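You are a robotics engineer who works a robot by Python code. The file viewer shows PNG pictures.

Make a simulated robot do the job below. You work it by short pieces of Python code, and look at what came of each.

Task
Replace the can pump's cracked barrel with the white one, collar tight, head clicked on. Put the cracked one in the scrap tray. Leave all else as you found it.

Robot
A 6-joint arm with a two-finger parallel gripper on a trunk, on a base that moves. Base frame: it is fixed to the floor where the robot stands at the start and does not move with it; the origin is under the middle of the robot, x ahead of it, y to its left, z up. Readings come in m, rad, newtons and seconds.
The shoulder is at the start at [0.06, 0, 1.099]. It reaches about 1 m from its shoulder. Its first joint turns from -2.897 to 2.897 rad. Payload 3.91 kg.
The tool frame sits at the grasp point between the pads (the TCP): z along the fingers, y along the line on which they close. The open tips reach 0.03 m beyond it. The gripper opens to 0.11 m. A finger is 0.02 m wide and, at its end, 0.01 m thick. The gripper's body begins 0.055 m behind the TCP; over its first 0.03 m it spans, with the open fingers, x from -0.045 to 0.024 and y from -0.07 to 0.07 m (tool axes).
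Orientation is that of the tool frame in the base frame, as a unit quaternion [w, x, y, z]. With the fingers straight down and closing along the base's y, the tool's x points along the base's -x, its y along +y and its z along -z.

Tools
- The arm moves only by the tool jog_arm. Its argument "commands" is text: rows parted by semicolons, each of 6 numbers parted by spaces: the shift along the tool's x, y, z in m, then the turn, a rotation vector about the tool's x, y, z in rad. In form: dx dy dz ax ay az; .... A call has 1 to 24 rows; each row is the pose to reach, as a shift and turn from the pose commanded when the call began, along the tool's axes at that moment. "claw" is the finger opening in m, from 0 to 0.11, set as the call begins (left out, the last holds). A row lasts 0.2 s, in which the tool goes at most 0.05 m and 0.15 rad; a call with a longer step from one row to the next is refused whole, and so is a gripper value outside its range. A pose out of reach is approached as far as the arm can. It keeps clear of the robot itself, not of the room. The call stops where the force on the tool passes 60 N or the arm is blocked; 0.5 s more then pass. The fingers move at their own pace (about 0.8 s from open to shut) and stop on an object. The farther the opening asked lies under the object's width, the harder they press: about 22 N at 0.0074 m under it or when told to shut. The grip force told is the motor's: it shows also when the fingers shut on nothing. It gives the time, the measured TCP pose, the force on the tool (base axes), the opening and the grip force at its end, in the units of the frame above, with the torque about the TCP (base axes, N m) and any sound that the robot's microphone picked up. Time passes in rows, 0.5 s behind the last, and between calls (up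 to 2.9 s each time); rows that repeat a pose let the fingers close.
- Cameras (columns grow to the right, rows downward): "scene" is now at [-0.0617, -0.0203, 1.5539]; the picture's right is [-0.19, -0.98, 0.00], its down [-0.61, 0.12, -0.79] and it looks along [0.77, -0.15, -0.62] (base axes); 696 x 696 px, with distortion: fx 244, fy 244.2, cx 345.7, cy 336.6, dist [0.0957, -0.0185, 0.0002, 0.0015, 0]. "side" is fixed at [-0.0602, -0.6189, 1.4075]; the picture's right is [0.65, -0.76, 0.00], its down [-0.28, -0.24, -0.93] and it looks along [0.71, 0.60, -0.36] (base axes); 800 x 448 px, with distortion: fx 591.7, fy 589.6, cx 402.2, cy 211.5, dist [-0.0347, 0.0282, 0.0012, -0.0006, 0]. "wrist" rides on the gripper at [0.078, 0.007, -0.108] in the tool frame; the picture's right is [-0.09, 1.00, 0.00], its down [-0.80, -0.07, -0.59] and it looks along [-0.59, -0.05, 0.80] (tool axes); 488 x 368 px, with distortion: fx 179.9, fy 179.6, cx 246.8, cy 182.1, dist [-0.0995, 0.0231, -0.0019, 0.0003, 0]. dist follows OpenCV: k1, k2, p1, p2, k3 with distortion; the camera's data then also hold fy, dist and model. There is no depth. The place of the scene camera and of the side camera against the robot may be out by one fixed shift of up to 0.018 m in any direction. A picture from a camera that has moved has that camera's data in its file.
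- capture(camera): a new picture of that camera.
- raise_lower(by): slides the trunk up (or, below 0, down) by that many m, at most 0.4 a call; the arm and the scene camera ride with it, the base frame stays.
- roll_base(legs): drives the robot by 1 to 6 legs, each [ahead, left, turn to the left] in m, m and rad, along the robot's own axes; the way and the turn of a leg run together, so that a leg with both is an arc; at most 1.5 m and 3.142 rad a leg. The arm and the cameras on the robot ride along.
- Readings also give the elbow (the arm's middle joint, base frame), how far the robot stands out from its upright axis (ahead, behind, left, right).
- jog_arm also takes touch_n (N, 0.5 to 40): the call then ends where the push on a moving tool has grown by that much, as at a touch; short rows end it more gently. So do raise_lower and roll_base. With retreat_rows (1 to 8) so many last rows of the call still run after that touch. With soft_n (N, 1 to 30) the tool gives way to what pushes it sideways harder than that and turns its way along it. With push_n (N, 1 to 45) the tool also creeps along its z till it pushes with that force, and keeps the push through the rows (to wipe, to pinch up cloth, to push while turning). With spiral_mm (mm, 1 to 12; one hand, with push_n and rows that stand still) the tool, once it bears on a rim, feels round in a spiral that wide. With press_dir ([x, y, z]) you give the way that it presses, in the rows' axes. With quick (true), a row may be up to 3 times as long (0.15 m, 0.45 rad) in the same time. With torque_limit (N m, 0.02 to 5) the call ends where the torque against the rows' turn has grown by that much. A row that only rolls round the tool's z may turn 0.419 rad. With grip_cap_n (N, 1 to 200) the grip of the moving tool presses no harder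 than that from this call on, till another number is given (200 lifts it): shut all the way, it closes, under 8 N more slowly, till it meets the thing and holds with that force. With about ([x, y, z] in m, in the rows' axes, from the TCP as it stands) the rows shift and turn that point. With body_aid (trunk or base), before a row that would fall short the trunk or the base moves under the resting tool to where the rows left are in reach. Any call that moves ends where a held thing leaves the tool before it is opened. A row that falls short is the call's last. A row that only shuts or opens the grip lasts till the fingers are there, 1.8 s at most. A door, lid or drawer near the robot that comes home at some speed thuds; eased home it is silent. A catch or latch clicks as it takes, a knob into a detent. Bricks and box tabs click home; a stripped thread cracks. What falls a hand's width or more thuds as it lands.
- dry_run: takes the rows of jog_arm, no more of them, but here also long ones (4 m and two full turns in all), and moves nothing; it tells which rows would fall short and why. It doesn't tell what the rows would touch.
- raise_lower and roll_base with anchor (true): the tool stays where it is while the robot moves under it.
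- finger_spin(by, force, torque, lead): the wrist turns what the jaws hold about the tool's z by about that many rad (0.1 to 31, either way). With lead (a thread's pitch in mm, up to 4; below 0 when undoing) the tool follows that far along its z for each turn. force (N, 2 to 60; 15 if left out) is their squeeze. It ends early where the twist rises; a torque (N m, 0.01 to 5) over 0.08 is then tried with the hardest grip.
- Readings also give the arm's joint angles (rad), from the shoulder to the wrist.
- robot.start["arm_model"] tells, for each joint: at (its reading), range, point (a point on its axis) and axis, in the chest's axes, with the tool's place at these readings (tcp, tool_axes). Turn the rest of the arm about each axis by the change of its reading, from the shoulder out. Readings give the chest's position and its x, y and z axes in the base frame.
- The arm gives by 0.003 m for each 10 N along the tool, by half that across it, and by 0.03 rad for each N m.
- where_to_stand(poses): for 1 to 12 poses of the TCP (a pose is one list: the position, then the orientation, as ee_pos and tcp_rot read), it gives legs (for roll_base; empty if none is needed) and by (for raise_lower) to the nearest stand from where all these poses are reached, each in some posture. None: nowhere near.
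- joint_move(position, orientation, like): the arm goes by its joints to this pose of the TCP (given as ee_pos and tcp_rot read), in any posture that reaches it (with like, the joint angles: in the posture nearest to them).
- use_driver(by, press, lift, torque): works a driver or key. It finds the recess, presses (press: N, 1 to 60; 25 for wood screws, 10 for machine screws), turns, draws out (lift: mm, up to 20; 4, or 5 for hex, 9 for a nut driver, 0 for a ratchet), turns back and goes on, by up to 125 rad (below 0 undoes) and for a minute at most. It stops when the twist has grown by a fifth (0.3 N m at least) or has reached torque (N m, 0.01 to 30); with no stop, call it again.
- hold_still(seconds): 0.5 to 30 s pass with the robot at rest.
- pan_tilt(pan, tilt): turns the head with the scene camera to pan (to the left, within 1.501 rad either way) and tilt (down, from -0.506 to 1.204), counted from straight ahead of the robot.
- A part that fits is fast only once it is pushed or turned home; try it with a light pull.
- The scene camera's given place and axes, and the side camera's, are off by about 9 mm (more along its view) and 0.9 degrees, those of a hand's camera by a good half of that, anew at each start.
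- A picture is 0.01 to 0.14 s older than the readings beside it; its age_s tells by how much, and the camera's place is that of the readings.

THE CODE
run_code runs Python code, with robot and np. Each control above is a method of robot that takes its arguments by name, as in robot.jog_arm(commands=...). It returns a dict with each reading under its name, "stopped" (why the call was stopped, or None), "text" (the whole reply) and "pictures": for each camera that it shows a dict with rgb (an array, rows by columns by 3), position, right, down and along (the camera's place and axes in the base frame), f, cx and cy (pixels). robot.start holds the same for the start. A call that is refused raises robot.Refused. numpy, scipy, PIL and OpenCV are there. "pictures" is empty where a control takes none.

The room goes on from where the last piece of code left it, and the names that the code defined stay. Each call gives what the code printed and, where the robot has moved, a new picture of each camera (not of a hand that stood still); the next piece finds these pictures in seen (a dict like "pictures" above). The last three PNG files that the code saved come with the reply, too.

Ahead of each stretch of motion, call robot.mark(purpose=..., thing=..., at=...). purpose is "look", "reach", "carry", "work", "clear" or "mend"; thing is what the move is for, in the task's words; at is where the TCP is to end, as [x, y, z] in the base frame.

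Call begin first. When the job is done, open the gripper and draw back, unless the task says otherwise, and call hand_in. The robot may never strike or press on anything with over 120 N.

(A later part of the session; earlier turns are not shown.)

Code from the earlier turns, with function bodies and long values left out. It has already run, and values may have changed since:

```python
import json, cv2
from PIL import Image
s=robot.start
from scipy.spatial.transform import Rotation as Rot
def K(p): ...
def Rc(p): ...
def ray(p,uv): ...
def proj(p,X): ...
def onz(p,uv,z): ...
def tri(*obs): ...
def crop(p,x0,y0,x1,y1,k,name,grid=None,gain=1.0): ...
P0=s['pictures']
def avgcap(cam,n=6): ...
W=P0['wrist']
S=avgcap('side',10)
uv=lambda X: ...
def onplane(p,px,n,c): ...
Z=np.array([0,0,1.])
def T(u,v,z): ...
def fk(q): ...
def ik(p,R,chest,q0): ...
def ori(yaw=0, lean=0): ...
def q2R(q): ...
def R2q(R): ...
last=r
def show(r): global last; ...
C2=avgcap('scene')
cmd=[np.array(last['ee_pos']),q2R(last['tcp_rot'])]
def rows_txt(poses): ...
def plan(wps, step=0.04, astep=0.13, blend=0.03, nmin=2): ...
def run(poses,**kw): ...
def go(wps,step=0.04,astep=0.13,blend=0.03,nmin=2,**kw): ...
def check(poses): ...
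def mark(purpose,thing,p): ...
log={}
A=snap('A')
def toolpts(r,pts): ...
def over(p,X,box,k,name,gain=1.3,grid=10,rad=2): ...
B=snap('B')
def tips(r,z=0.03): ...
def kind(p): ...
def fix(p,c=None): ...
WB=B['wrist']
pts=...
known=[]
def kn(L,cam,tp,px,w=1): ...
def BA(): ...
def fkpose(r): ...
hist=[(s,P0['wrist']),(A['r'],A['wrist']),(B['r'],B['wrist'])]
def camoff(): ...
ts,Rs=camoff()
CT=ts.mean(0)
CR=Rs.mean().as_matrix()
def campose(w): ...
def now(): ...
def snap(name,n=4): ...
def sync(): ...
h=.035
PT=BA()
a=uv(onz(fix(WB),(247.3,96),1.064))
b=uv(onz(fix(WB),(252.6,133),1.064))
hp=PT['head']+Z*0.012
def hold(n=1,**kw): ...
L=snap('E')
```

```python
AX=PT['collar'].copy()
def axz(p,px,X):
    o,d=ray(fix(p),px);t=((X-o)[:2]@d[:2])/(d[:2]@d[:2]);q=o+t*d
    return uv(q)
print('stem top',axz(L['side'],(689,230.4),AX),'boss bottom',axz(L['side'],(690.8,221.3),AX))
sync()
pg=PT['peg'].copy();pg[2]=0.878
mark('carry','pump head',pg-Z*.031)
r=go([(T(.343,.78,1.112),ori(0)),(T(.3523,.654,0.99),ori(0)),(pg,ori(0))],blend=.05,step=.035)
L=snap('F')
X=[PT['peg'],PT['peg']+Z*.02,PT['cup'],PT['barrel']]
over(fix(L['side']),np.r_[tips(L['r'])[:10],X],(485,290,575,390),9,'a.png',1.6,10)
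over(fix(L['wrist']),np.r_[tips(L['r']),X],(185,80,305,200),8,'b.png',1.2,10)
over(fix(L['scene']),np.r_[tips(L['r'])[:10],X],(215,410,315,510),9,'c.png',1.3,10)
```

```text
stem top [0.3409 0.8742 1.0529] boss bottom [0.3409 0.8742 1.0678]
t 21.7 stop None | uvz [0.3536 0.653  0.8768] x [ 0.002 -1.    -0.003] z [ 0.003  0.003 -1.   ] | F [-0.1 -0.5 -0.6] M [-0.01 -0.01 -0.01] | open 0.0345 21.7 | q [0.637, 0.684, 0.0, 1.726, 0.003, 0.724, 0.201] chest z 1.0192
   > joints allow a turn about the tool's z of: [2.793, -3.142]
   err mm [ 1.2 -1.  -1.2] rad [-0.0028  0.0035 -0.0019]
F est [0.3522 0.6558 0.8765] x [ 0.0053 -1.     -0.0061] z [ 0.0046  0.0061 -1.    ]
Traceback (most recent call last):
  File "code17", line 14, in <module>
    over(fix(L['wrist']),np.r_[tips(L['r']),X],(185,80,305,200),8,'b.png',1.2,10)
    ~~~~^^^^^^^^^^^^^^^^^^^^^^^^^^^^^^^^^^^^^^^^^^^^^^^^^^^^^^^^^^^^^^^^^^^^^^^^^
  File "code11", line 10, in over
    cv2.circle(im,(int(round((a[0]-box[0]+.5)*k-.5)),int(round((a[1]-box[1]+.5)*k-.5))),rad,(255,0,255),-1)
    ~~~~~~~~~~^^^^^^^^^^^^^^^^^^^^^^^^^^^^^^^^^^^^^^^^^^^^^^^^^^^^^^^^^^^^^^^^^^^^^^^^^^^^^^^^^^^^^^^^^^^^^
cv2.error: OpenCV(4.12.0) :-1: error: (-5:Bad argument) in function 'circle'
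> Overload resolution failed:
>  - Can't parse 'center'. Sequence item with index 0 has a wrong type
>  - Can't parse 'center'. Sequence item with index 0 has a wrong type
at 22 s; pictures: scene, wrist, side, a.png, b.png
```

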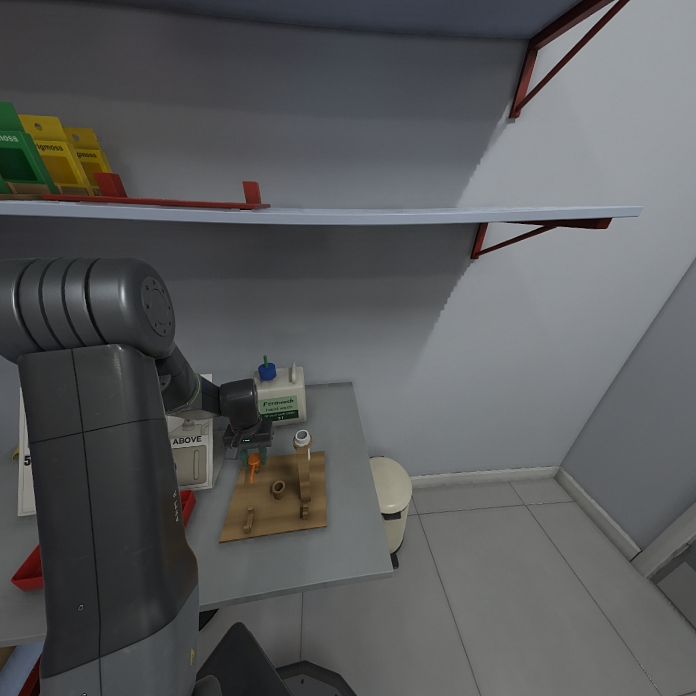

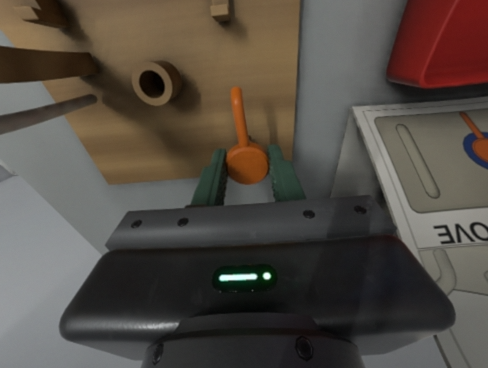

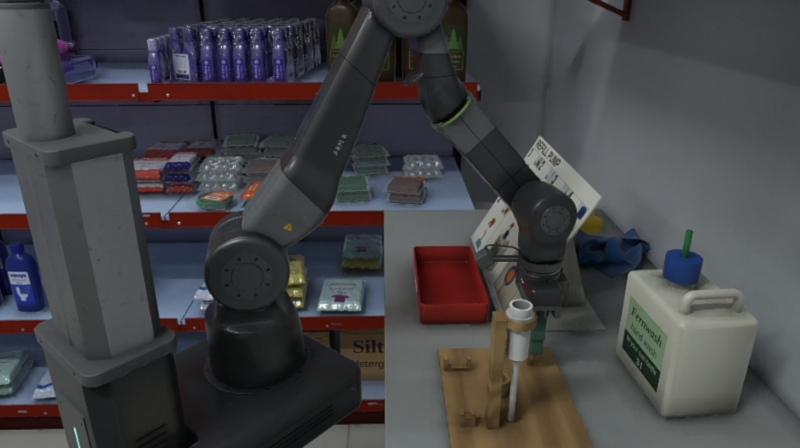

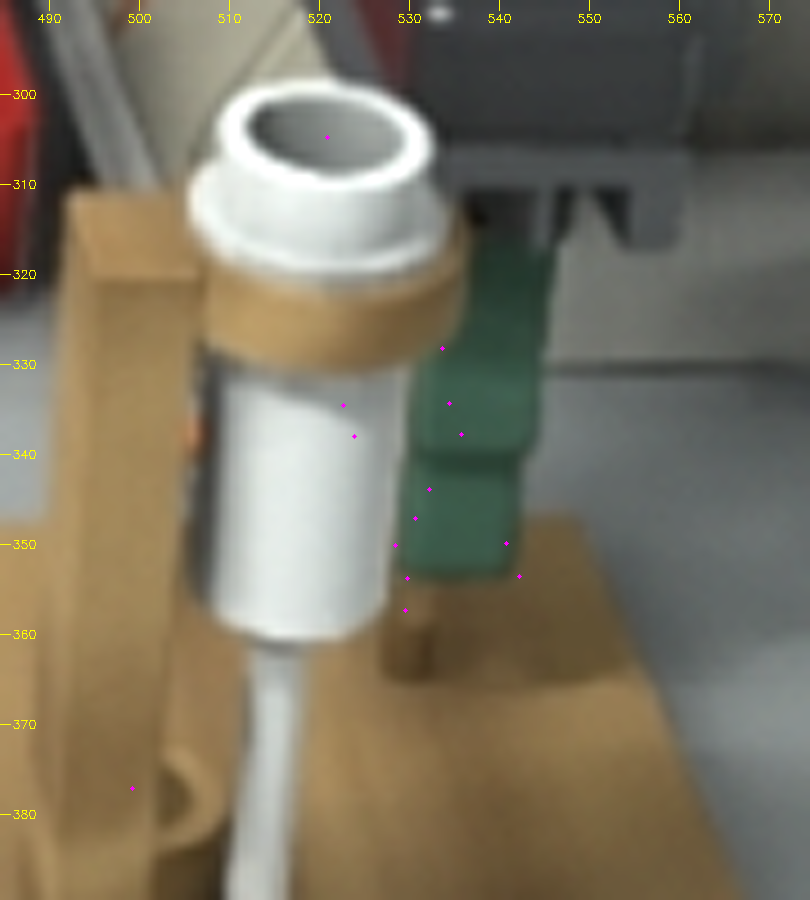

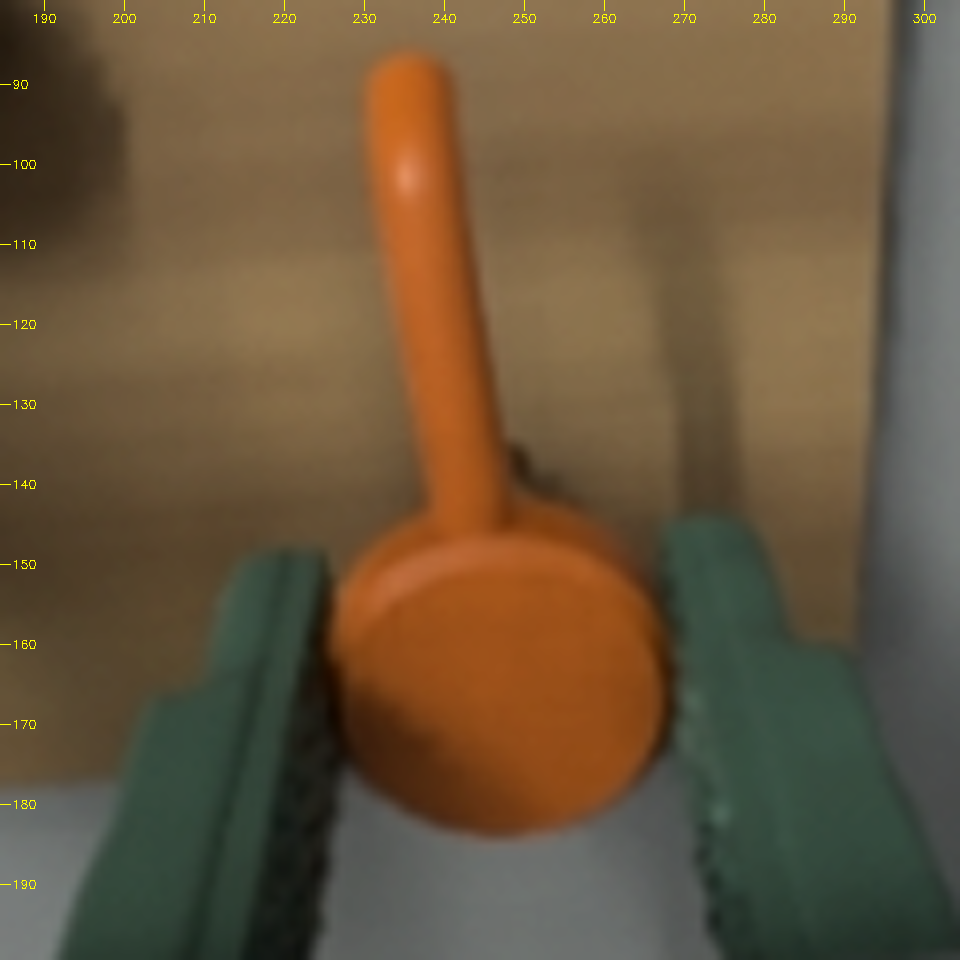

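```python
def over(p,X,box,k,name,gain=1.3,grid=10,rad=2):
    crop(p,*box,k,name,grid,gain);im=np.array(Image.open(name))
    for a in proj(p,X):
        if np.abs(a).max()<2000: cv2.circle(im,(int(round((a[0]-box[0]+.5)*k-.5)),int(round((a[1]-box[1]+.5)*k-.5))),rad,(255,0,255),-1)
    Image.fromarray(im).save(name)
def best(r_,w):
    a=[campose(w),fkpose(r_),(np.array(r_['ee_pos']),q2R(r_['tcp_rot']))]
    return np.mean([x[0] for x in a],0),a[2][1]
def rebase(w,p,R):
    w=dict(w);w['position']=p+R@CT;w['right'],w['down'],w['along']=(R@CR).T;return w
CR=Rot.from_matrix(np.array([q2R(r_['tcp_rot']).T@Rc(w) for r_,w in hist])).mean().as_matrix()
CT=np.mean([q2R(r_['tcp_rot']).T@(w['position']-(np.array(r_['ee_pos'])+fkpose(r_)[0])/2) for r_,w in hist],0);print(CT)
for r_,w in hist: print(uv(campose(w)[0]-r_['ee_pos'])*1000,uv(fkpose(r_)[0]-r_['ee_pos'])*1000,Rot.from_matrix(campose(w)[1]@q2R(r_['tcp_rot']).T).as_rotvec())
def now(): return best(last,robot.capture(camera='wrist')['pictures']['wrist'])
def snap(name,n=4):
    L=dict(r=dict(last),side=avgcap('side',n),scene=avgcap('scene',n),wrist=avgcap('wrist',n));hist.append((last,L['wrist']))
    p,R=best(last,L['wrist']);L['wrist']=rebase(L['wrist'],p,R);L['r']['ee_pos']=p;L['r']['tcp_rot']=R2q(R);L['p']=p;L['R']=R;L['cmd']=(cmd[0].copy(),cmd[1].copy())
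    print(name,'est',uv(p),'x',uv(R[:,0]),'z',uv(R[:,2]),'cmd',uv(cmd[0]));log[name]=L;return L
tg=cmd[0].copy();tg[2]=0.846
mark('carry','pump head',tg)
r=go([(tg,cmd[1])],step=0.003,touch_n=2.5)
L=snap('G')
over(fix(L['side']),np.r_[tips(L['r'])[:10],X],(485,290,575,390),9,'a.png',1.6,10)
over(fix(L['wrist']),np.r_[tips(L['r']),X],(185,80,305,200),8,'b.png',1.2,10)
```

```text
[ 0.0781  0.0061 -0.1078]
[-1.196   0.1188  1.2418] [-1.128   1.2956 -0.1012] [-0.0009 -0.      0.0011]
[-0.9533 -0.306   1.0769] [-1.7202  0.5799  1.7422] [ 0.0003 -0.0005  0.002 ]
[0.7491 0.2875 0.1061] [ 0.2229  0.0809 -0.3771] [ 0.0015 -0.0011 -0.001 ]
[-0.6448 -1.2798 -0.8816] [ 0.6239 -1.1741 -0.7522] [ 0.0002  0.0014 -0.0007]
[ 0.357  -0.4407 -1.4691] [-0.0472 -0.758  -1.1265] [-0.0003  0.0007 -0.    ]
[-0.4737  1.5446 -0.1702] [-0.9869  0.2577  0.515 ] [0.0006 0.0004 0.0013]
[ 1.2766 -1.3777 -0.0494] [ 1.4602 -0.3819 -0.2875] [-0.0002  0.001  -0.0001]
[-0.6882  2.3421  0.0472] [-0.3364  1.2797  0.1886] [-0.0015 -0.0025 -0.0026]
t 23.9 stop stopped in row 9: the force on the tool changed by as much as was asked; the commanded pose now lies on the row's line, as far along as the tool got | uvz [0.3546 0.6543 0.8604] x [ 0.002 -1.    -0.003] z [ 0.003  0.003 -1.   ] | F [ 0.8 -0.3 -0.3] M [-0.02 -0.02  0.  ] | open 0.0345 21.9 | q [0.635, 0.721, 0.0, 1.731, 0.003, 0.684, 0.202] chest z 1.0192
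   > joints allow a turn about the tool's z of: [2.793, -3.142]
   > stopped in row 9: the force on the tool changed by as much as was asked; the commanded pose now lies on the row's line, as far along as the tool got
G est [0.3542 0.6545 0.8602] x [ 0.0019 -1.     -0.0028] z [ 0.0035  0.0028 -1.    ] cmd [0.3542 0.6545 0.8602]
at 24 s; pictures: scene, wrist, side, a.png, b.png
```

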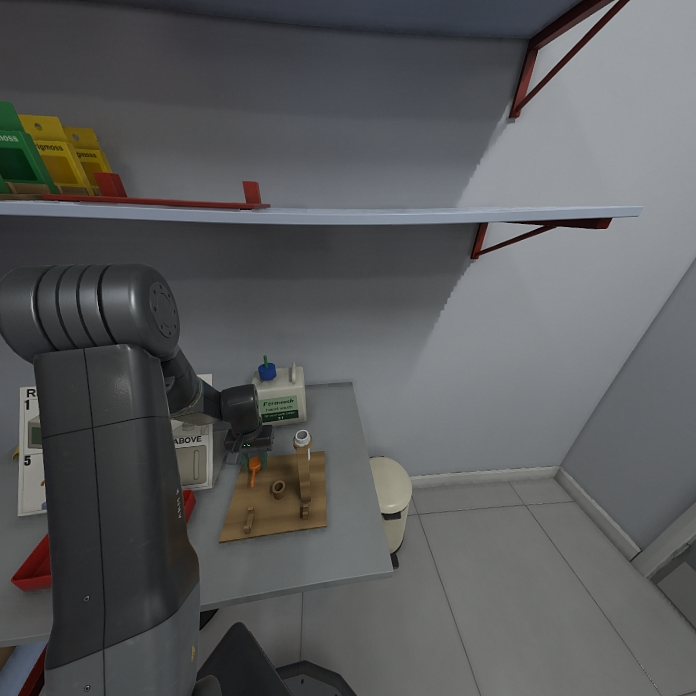

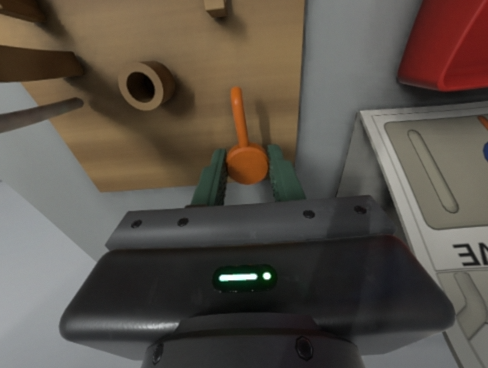

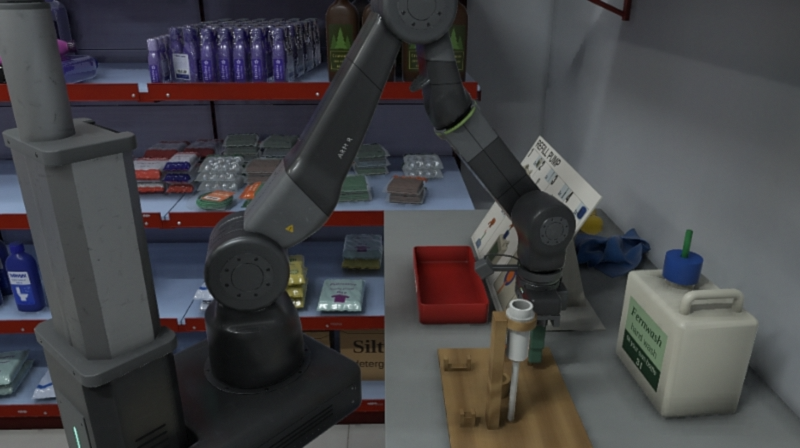

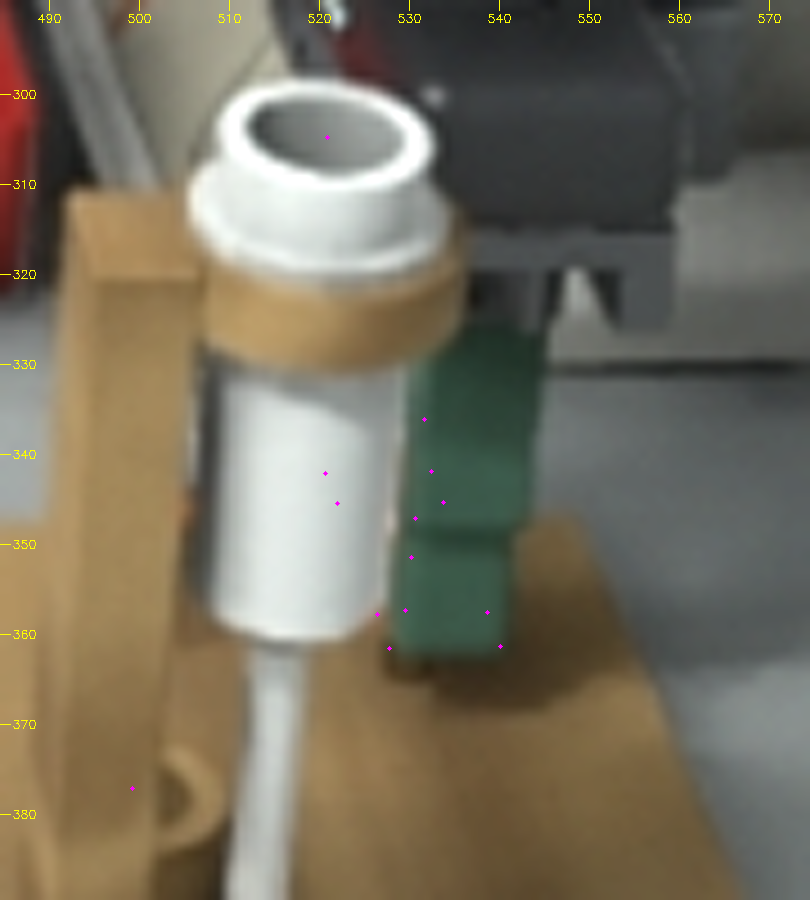

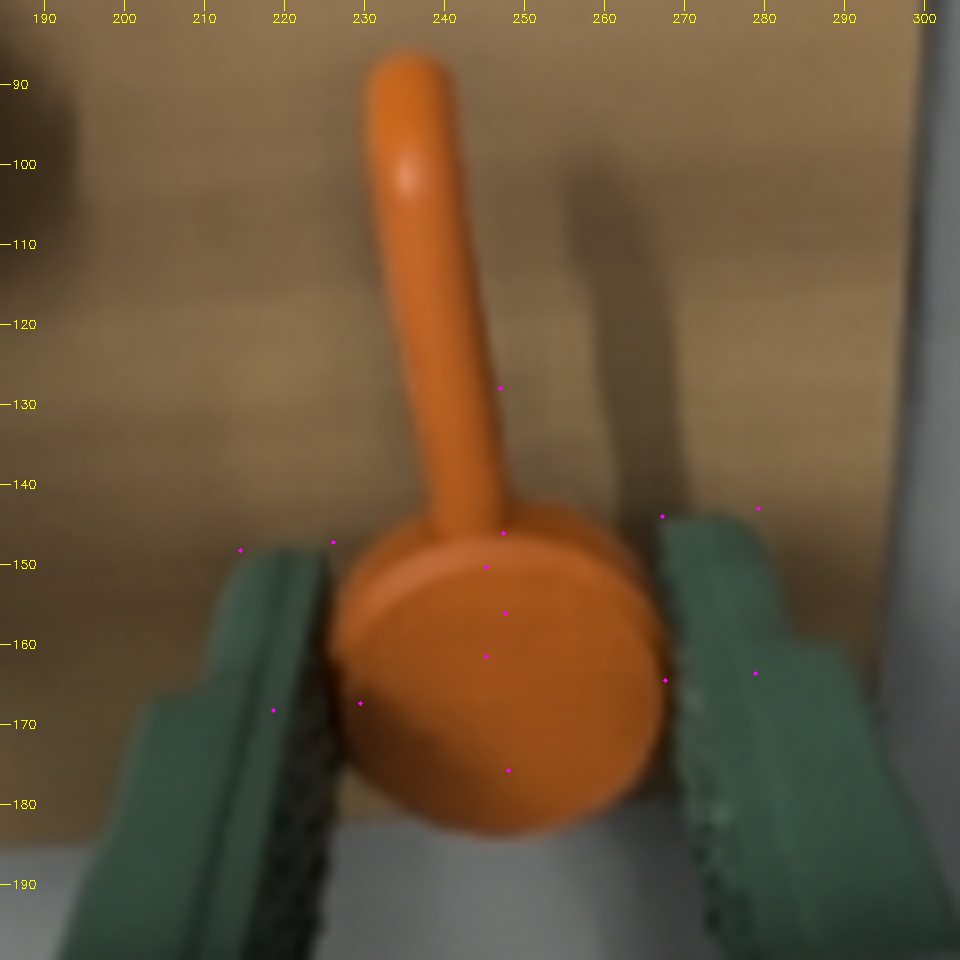

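```python
for n_,(r_,w) in zip(['0','A','B','C','headgrip','D','E','F'],hist):
    p,R=best(r_,w)
    if n_=='0': W.update(rebase(w,p,R));continue
    L_=log[n_];L_['wrist'].update(rebase(w,p,R));L_['r']['ee_pos']=p;L_['r']['tcp_rot']=R2q(R);L_['p']=p;L_['R']=R;print(n_,uv(p))
known.clear()
h=.0275
kn(B,'wrist',[.01,-h,.03],(213.3,149.2));kn(B,'wrist',[.01,h,.03],(279.2,143.5));kn(B,'wrist',[-.01,-h,.03],(217.6,168),.5);kn(B,'wrist',[-.01,h,.03],(278.8,163),.5)
kn(B,'side',[.01,h,.03],(676,202.4));kn(B,'side',[-.01,h,.03],(689.2,202.3));kn(B,'side',[.01,-h-.01,.03],(697.3,218.5));kn(B,'side',[-.01,-h-.01,.03],(711,218.4))
kn(B,'scene',[.01,h+.005,.03],(252.6,349));kn(B,'scene',[.01,-h-.005,.03],(275.2,347.6))
kn(log['C'],'side',[.01,-h-.01,.03],(694,242.4));kn(log['C'],'side',[-.01,-h-.01,.03],(707.5,242.3))
h=.035
kn(A,'wrist',[.01,-h,.03],(204.7,149.8));kn(A,'wrist',[.01,h,.03],(287.8,142.9))
kn(A,'side',[.01,-h-.01,.03],(468.3,198.8));kn(A,'side',[-.01,-h-.01,.03],(482,198.8))
kn(A,'scene',[.01,h+.005,.03],(186,431.2));kn(A,'scene',[.01,-h-.005,.03],(234.3,426))
h=.01725
kn(log['F'],'side',[-.01,-h-.01,.03],(541.5,353.8));kn(log['G'],'side',[-.01,-h-.01,.03],(540.3,362.2));kn(log['E'],'side',[-.01,-h-.01,.03],(707.5,222.2))
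pts['head'].append((log['C']['wrist'],(247.4,167.6)))
pts['collar'].append((log['C']['wrist'],(247,137.8)))
crop(log['F']['wrist'],90,50,310,200,6,'a.png',10,1.4)
crop(log['F']['wrist'],230,120,265,155,24,'b.png',5,1.8)
crop(S,515,345,545,375,24,'c.png',5,2)
PT=BA()
```

```text
A [0.3673 0.5442 1.1428]
B [0.3332 0.8662 1.1212]
C [0.341  0.8727 1.0805]
headgrip [0.3411 0.8738 1.0803]
D [0.3414 0.874  1.0915]
E [0.3403 0.8737 1.1089]
F [0.3532 0.6542 0.8769]
{'side': array([-0.    ,  0.0052,  0.0021, -0.0021, -0.0006, -0.0042]), 'scene': array([-0.0133,  0.0094,  0.0058,  0.011 ,  0.0027, -0.0086]), 'wrist': array([-0.0002,  0.0031,  0.0003, -0.0013,  0.0063, -0.0001])}
head [0.341  0.873  1.0687] [(-0.4, 0.2), (-0.1, 0.2), (-0.2, -0.1), (0.1, -0.1), (-0.2, 0.2)]
collar [0.341  0.873  1.0099] [(-0.7, 0.1), (-0.1, 0.1), (-0.0, 0.2)]
barrel [0.2128 0.5944 1.004 ] [(-0.3, 0.4), (0.2, 0.1), (0.9, 1.0), (0.1, 0.7), (-0.6, 0.6)]
cup [0.2828 0.5897 0.8346] [(-0.1, 0.1), (0.1, 0.3), (0.3, 0.1), (0.0, 0.0)]
peg [0.3525 0.6533 0.8212] [(-0.1, 0.0), (0.1, 0.2), (0.1, 0.7)]
b1 [0.4022 0.699  0.8075] [(0.7, 0.2), (-0.0, -0.3), (0.3, 0.3), (0.5, 0.2)]
b2 [0.4024 0.5046 0.8069] [(0.1, -0.9), (-0.2, 0.3), (0.1, -0.3), (0.5, -1.3)]
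b3 [0.1636 0.5064 0.8027] [(-0.1, 0.1), (0.1, -0.1), (0.3, -0.2), (-0.4, -0.1)]
b4 [0.1633 0.6988 0.8069] [(-0.1, -0.2), (-0.1, 0.0), (0.2, -0.1), (-0.5, -0.5)]
cardfoot [0.4639 0.8229 0.8014] [(-0.3, 0.1), (0.4, 0.1), (-0.0, -0.1), (0.0, -0.3)]
cardtop [0.4624 0.7801 1.0639] [(-0.1, -0.1), (0.0, 0.0), (0.1, 0.1)]
tc [0.0315 1.0273 0.8013] [(0.0, -0.3), (-0.3, 0.1), (0.0, 0.3), (0.2, -0.2)]
[('wrist', 0.4, -0.5), ('wrist', -0.6, -0.0), ('wrist', 0.3, 0.5), ('wrist', -0.6, 0.9), ('side', 0.2, 0.1), ('side', -0.0, 0.1), ('side', -0.2, -0.0), ('side', -0.0, 0.0), ('scene', 0.5, -0.2), ('scene', -0.1, 0.0), ('side', -0.0, 0.1), ('side', -0.1, -0.0), ('wrist', 0.4, -0.3), ('wrist', -0.3, -0.1), ('side', -0.2, 0.0), ('side', 0.1, -0.0), ('scene', 0.0, -0.3), ('scene', -0.6, -0.0), ('side', -0.1, -0.2), ('side', 0.2, -0.3), ('side', 0.9, -0.5)]
at 24 s; pictures: a.png, b.png, c.png
```

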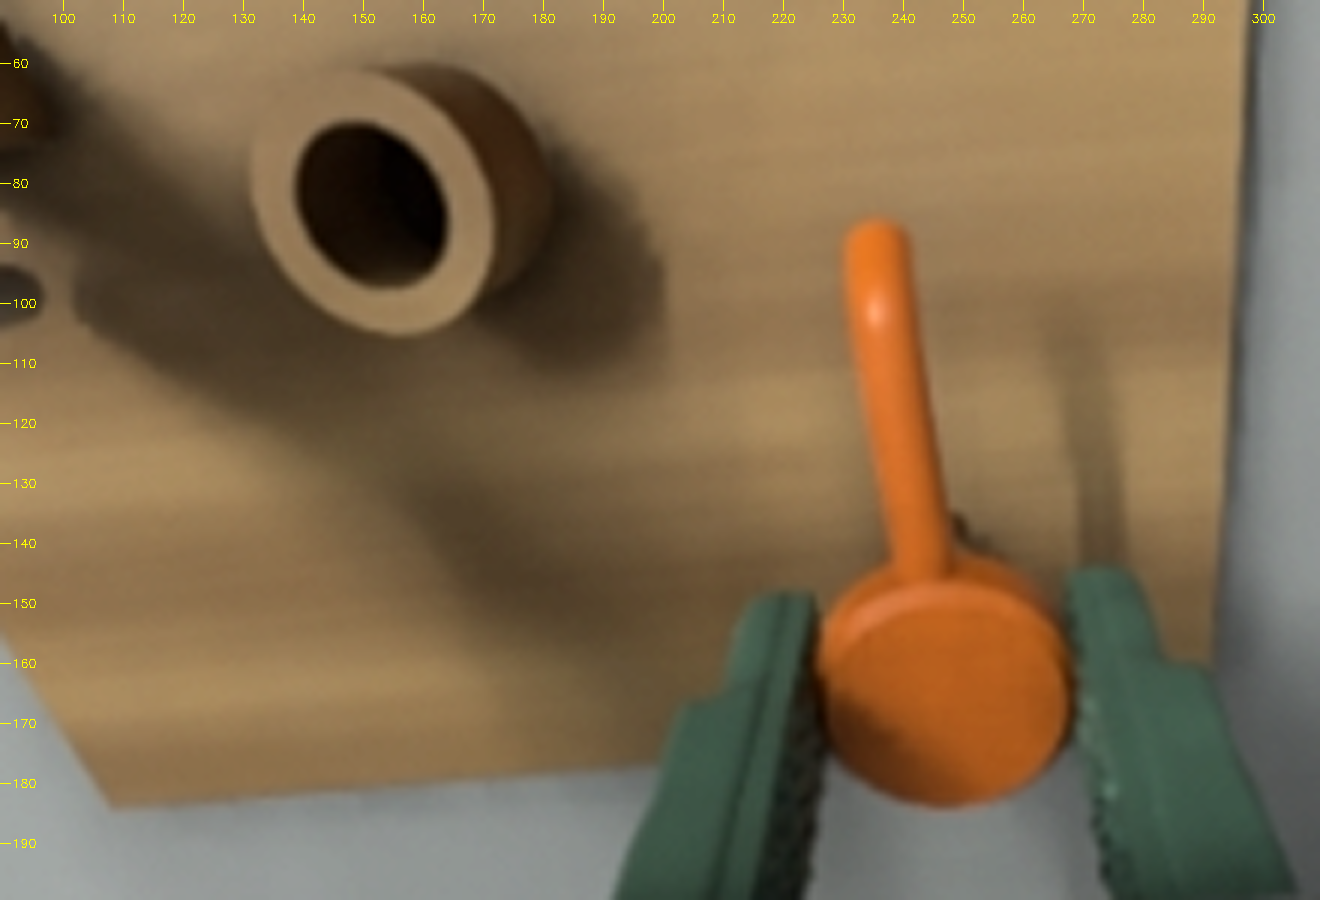

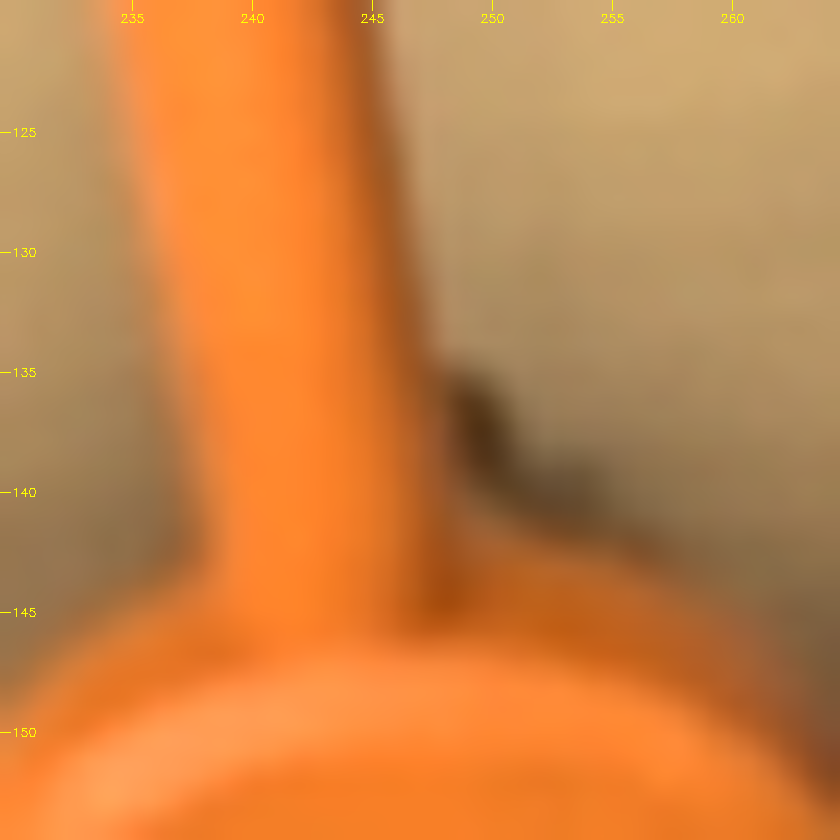

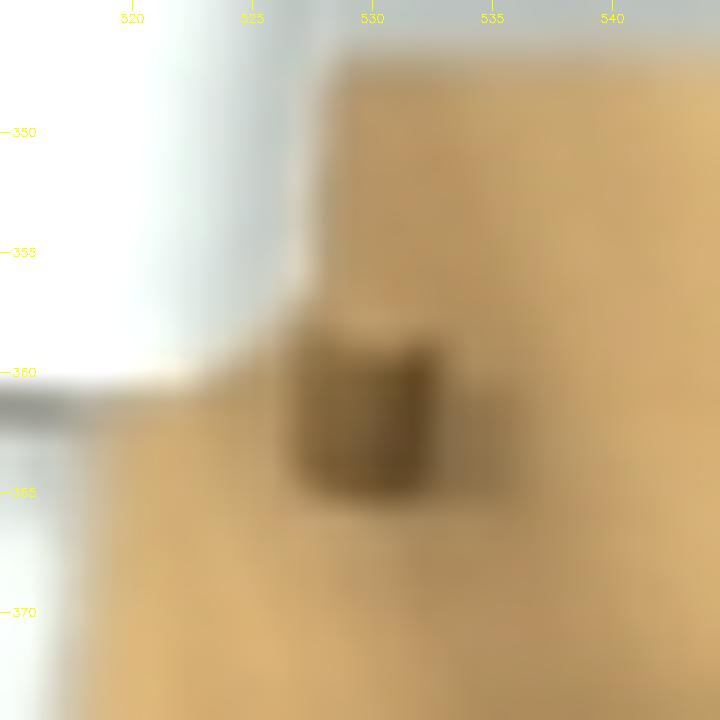

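```python
WF=log['F']['wrist']
pts['pegbase']=[(S,(529.4,363.8)),(WF,(246.1,138.6))]
pts['cup'].append((WF,(151.5,84.0)));pts['b4'].append((WF,(107.5,184.3)))
PT=BA()
p0=cmd[0]+T(-.0019,-.0004,0.0003);tg=p0.copy();tg[2]=0.846
r=run([(p0,cmd[1]),(p0,cmd[1])]+[(p0+(tg-p0)*k/6,cmd[1]) for k in range(1,7)],touch_n=4)
L=snap('G2')
over(fix(L['side']),np.r_[tips(L['r'])[:10],X],(485,290,575,390),9,'a.png',1.6,10)
```

```text
{'side': array([ 0.0002,  0.0053,  0.0019, -0.0019, -0.0009, -0.0042]), 'scene': array([-0.0133,  0.0091,  0.006 ,  0.0101,  0.0027, -0.008 ]), 'wrist': array([-0.0005,  0.0032,  0.0002, -0.0012,  0.008 ,  0.0004])}
head [0.341  0.873  1.0687] [(-0.4, 0.1), (-0.0, 0.2), (-0.2, -0.1), (0.1, -0.1), (-0.2, 0.2)]
collar [0.3411 0.873  1.0098] [(-0.7, 0.1), (-0.1, 0.1), (0.0, 0.2)]
barrel [0.2131 0.5945 1.0038] [(-0.3, 0.4), (0.1, 0.1), (0.6, 1.1), (0.1, 0.6), (-0.6, 0.6)]
cup [0.2838 0.5904 0.8325] [(-0.0, 0.2), (0.2, 0.3), (0.2, 0.2), (0.4, 0.1), (-0.1, 0.1)]
peg [0.3529 0.6534 0.8208] [(-0.1, 0.0), (0.1, 0.2), (0.0, 0.7)]
b1 [0.4027 0.6991 0.8071] [(0.7, 0.2), (-0.0, -0.3), (0.3, 0.3), (0.5, 0.1)]
b2 [0.4029 0.5046 0.8066] [(0.1, -0.9), (-0.2, 0.3), (0.0, -0.3), (0.6, -1.3)]
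b3 [0.164  0.5064 0.8021] [(-0.0, 0.1), (0.0, -0.2), (0.3, -0.2), (-0.5, -0.1)]
b4 [0.1637 0.6996 0.8055] [(0.0, -0.2), (-0.2, -0.0), (0.4, -0.1), (-0.7, -0.5), (-0.0, -0.0)]
cardfoot [0.4644 0.8229 0.8011] [(-0.3, 0.1), (0.4, 0.1), (-0.1, -0.1), (-0.0, -0.3)]
cardtop [0.4625 0.7801 1.0639] [(-0.1, -0.1), (0.0, 0.0), (0.1, 0.1)]
tc [0.0317 1.0279 0.8   ] [(0.1, -0.3), (-0.6, 0.1), (0.0, 0.3), (0.3, -0.2)]
pegbase [0.3529 0.6542 0.8079] [(-0.0, 0.0), (0.0, 0.0)]
[('wrist', 0.5, -0.5), ('wrist', -0.6, -0.0), ('wrist', 0.3, 0.5), ('wrist', -0.6, 0.9), ('side', 0.2, 0.1), ('side', -0.0, 0.1), ('side', -0.2, -0.0), ('side', -0.0, 0.0), ('scene', 0.5, -0.3), ('scene', -0.1, -0.0), ('side', -0.0, 0.1), ('side', -0.1, -0.0), ('wrist', 0.5, -0.3), ('wrist', -0.3, -0.1), ('side', -0.2, 0.0), ('side', 0.1, -0.0), ('scene', 0.1, -0.3), ('scene', -0.5, -0.0), ('side', -0.0, -0.2), ('side', 0.2, -0.3), ('side', 0.9, -0.5)]
t 25.3 stop stopped in row 4: the force on the tool changed by as much as was asked; the commanded pose now lies on the row's line, as far along as the tool got | uvz [0.3537 0.6537 0.8606] x [ 0.002 -1.    -0.003] z [ 0.003  0.003 -1.   ] | F [ 0.4 -0.2 -0.8] M [-0.   -0.03  0.01] | open 0.0345 21.8 | q [0.639, 0.719, 0.0, 1.733, 0.003, 0.684, 0.199] chest z 1.0192
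   > joints allow a turn about the tool's z of: [2.793, -3.142]
   > stopped in row 4: the force on the tool changed by as much as was asked; the commanded pose now lies on the row's line, as far along as the tool got
G2 est [0.3529 0.6538 0.8603] x [ 0.0019 -1.     -0.0028] z [ 0.0035  0.0028 -1.    ] cmd [0.3529 0.6538 0.8603]
at 25 s; pictures: scene, wrist, side, a.png
```

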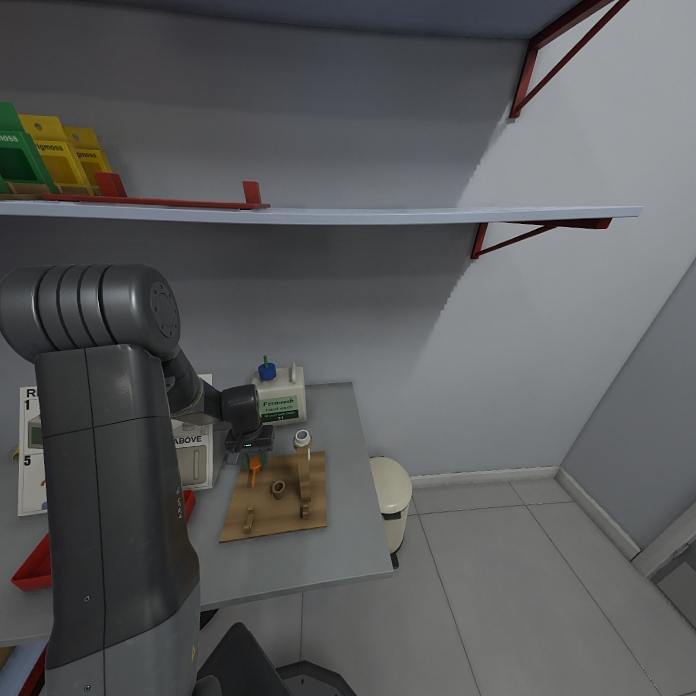

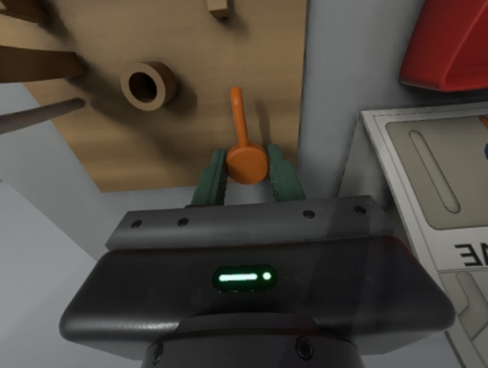

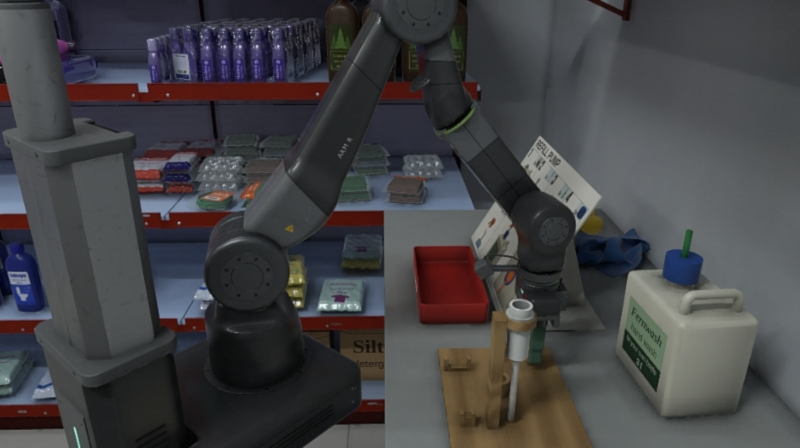

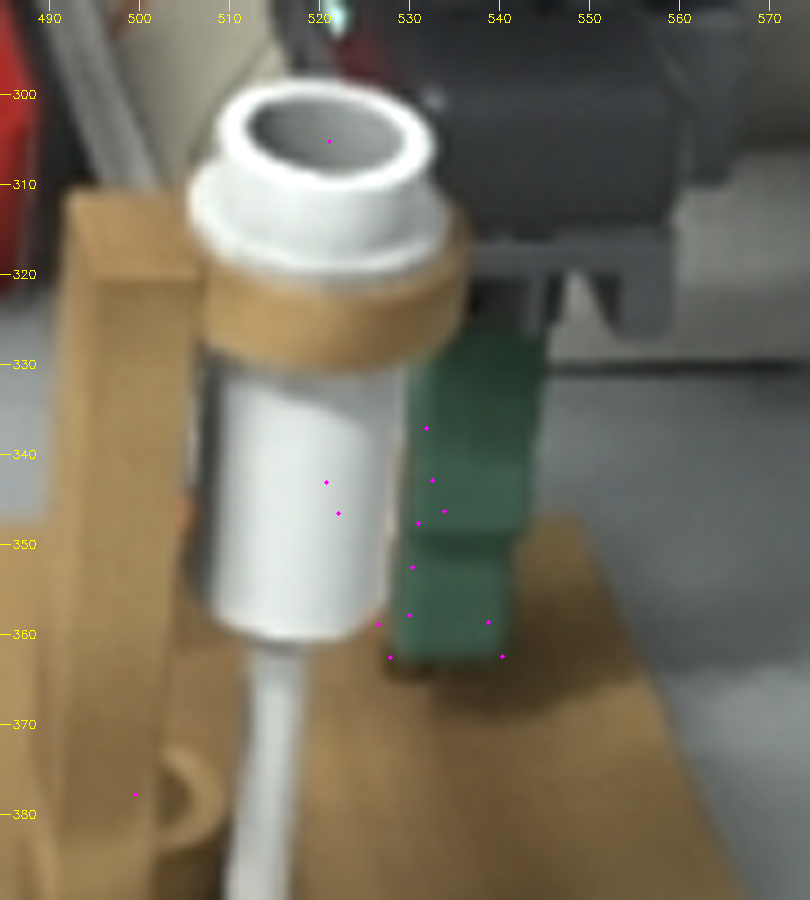

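```python
mark('carry','pump head',tg)
r=hold(2,push_n=8,spiral_mm=3)
L=snap('G3')
over(fix(L['side']),np.r_[tips(L['r'])[:10],X],(485,290,575,390),9,'a.png',1.6,10)
over(fix(L['wrist']),np.r_[tips(L['r']),X],(185,80,305,200),8,'b.png',1.2,10)
```

```text
t 42.4 stop stopped in row 2: it sank and bears again, or is held from two sides; the commanded pose is now the measured one | uvz [0.3535 0.6566 0.848 ] x [ 0.014 -1.     0.002] z [ 0.004 -0.002 -1.   ] | F [ 0.4 -0.9  2. ] M [-0.02 -0.01 -0.01] | open 0.0345 22.2 | q [0.637, 0.752, 0.0, 1.726, 0.003, 0.661, 0.208] chest z 1.0195
   > mean force: [-0.16, -0.04, 7.3]
   > joints allow a turn about the tool's z of: [2.793, -3.142]
   > the tool went since the first touch: [0.0028, -0.0006, -0.0129]
   > stopped in row 2: it sank and bears again, or is held from two sides; the commanded pose is now the measured one
G3 est [0.3538 0.6564 0.848 ] x [ 0.0144 -0.9999  0.0017] z [ 0.0037 -0.0016 -1.    ] cmd [0.3538 0.6564 0.848 ]
at 42 s; pictures: scene, wrist, side, a.png, b.png
```

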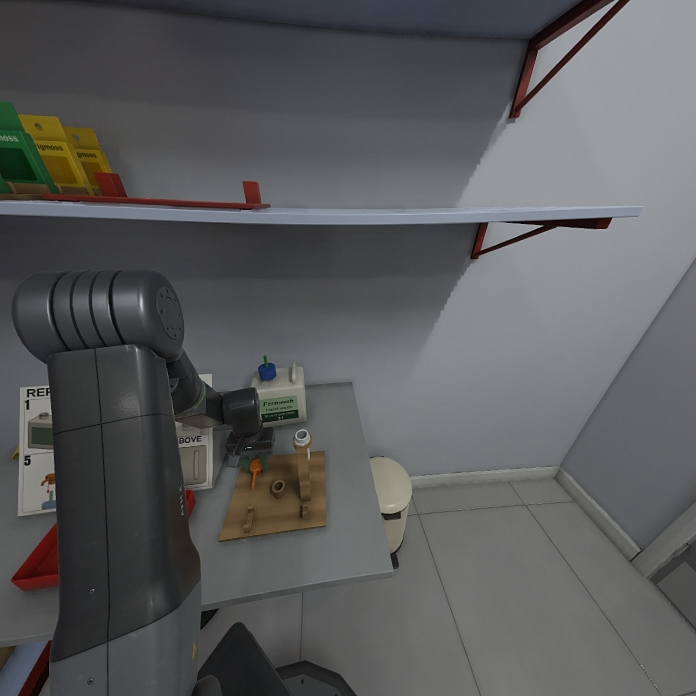

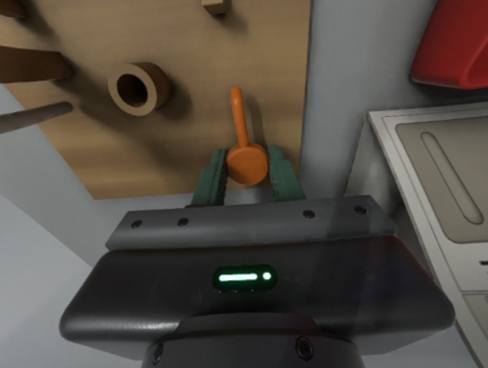

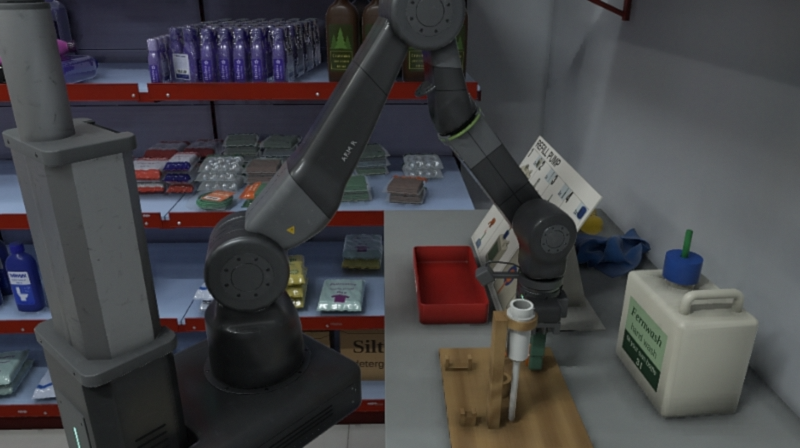

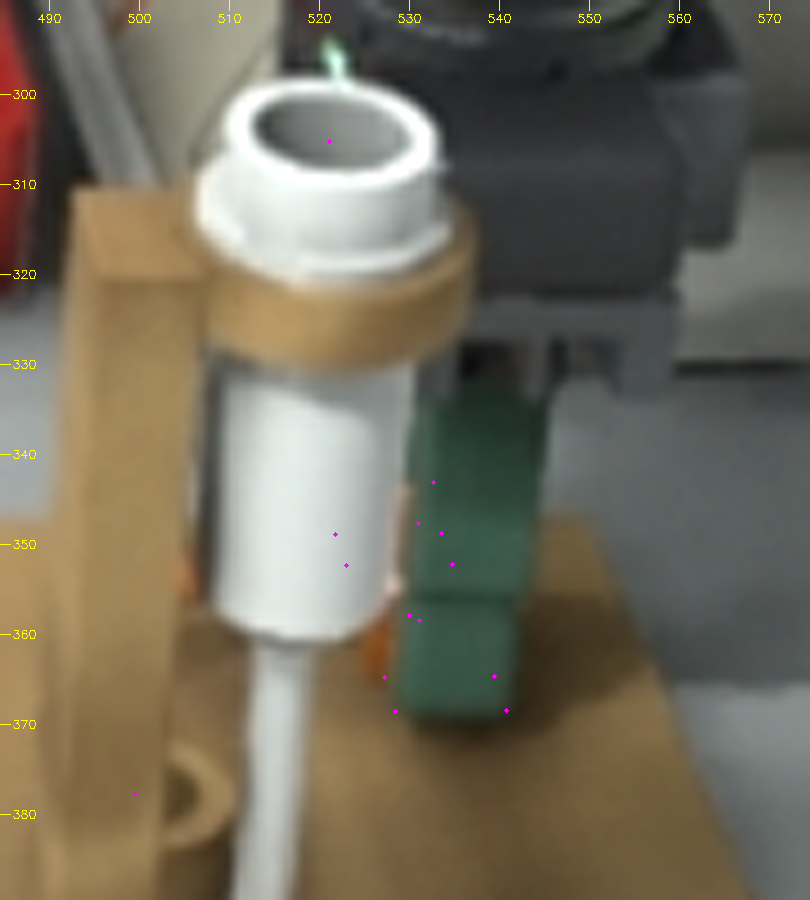

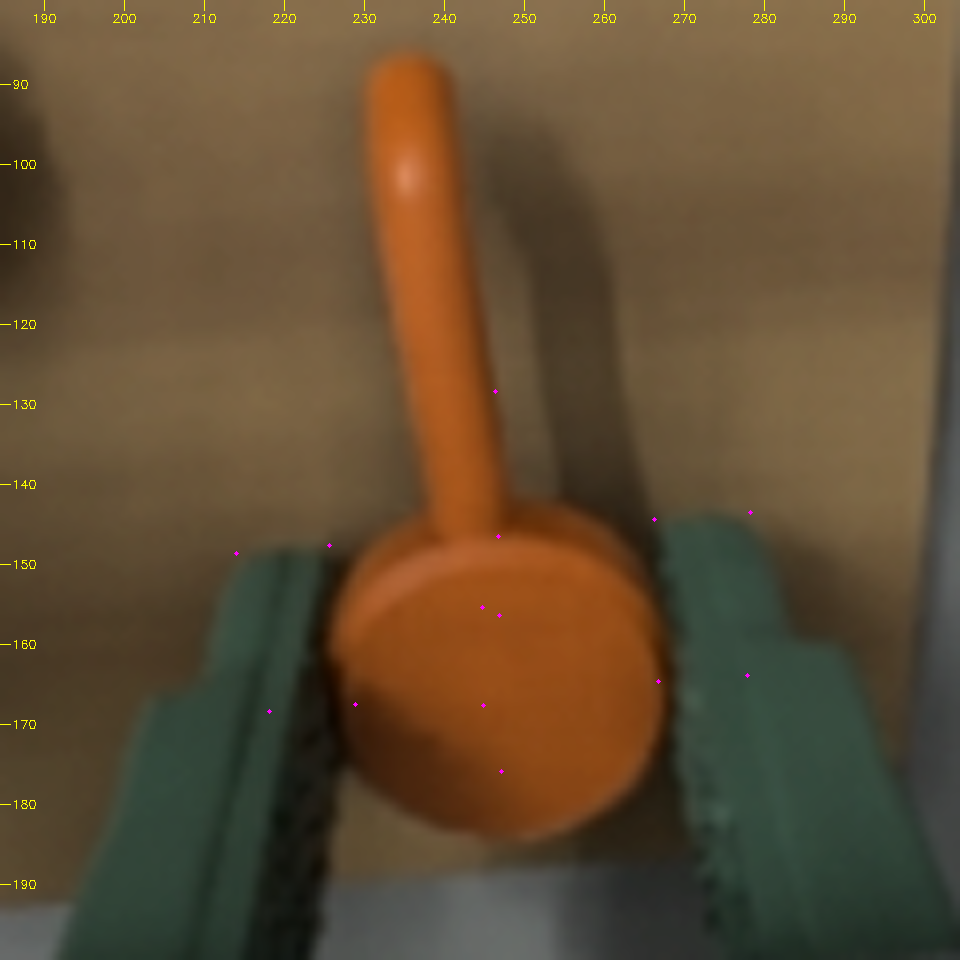

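```python
AX=T(.341,.873,0)
print('collar dia',np.linalg.norm(onz(fix(log['C']['wrist']),(222,137),1.009)-onz(fix(log['C']['wrist']),(272,136),1.009)))
mark('clear','pump head',cmd[0]+Z*.13)
ps=[(cmd[0].copy(),cmd[1].copy())]+plan([(cmd[0]+Z*.05,cmd[1]),(T(.35,.665,.98),ori(-8))])
r=run(ps,claw=0.072)
mark('reach','collar',AX+Z*1.015)
ps=plan([(T(.343,.76,1.10),ori(-65)),(AX+Z*1.105,ori(-128)),(AX+Z*1.06,ori(-150))],astep=.14);print(len(ps))
print(robot.dry_run(commands=rows_txt(ps))['text'])
r=run(ps)
L=snap('H')
X=[AX+Z*1.053,AX+Z*1.0098]
over(fix(L['side']),np.r_[tips(L['r'])[:10],X],(640,170,750,320),7,'a.png',1.6,10)
over(fix(L['wrist']),np.r_[tips(L['r']),X],(185,90,305,210),8,'b.png',1.2,10)
crop(L['scene'],200,335,360,555,4,'c.png',20,1.3)
```

```text
collar dia 0.05305200628327471
t 45.4 stop None | uvz [0.3512 0.6667 0.9785] x [ 0.139 -0.99  -0.001] z [-0.002  0.001 -1.   ] | F [-1.  -0.1 -0.2] M [-0.01  0.04 -0.03] | open 0.0716 0.1 | q [0.644, 0.522, 0.0, 1.611, -0.002, 1.007, 0.33] chest z 1.0196
   > joints allow a turn about the tool's z of: [2.618, -3.316]
   err mm [ 1.2  1.7 -1.5] rad [-0.0007 -0.0019 -0.0001]
20
every row is in reach
t 49.8 stop None | uvz [0.3442 0.8735 1.0585] x [0.503 0.864 0.003] z [-0.003  0.005 -1.   ] | F [-0.1  0.   0. ] M [-0.02 -0.02  0.01] | open 0.0716 0.0 | q [0.716, 0.876, 0.0, 0.745, -0.003, 1.515, 2.735] chest z 1.0181
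   > joints allow a turn about the tool's z of: [0.175, -5.585]
   err mm [ 3.2  0.5 -1.5] rad [-0.0053 -0.0034  0.004 ]
H est [0.3428 0.8731 1.0584] x [0.5034 0.864  0.0029] z [-0.0034  0.0053 -1.    ] cmd [0.341 0.873 1.06 ]
at 50 s; pictures: scene, wrist, side, a.png, b.png, c.png
```

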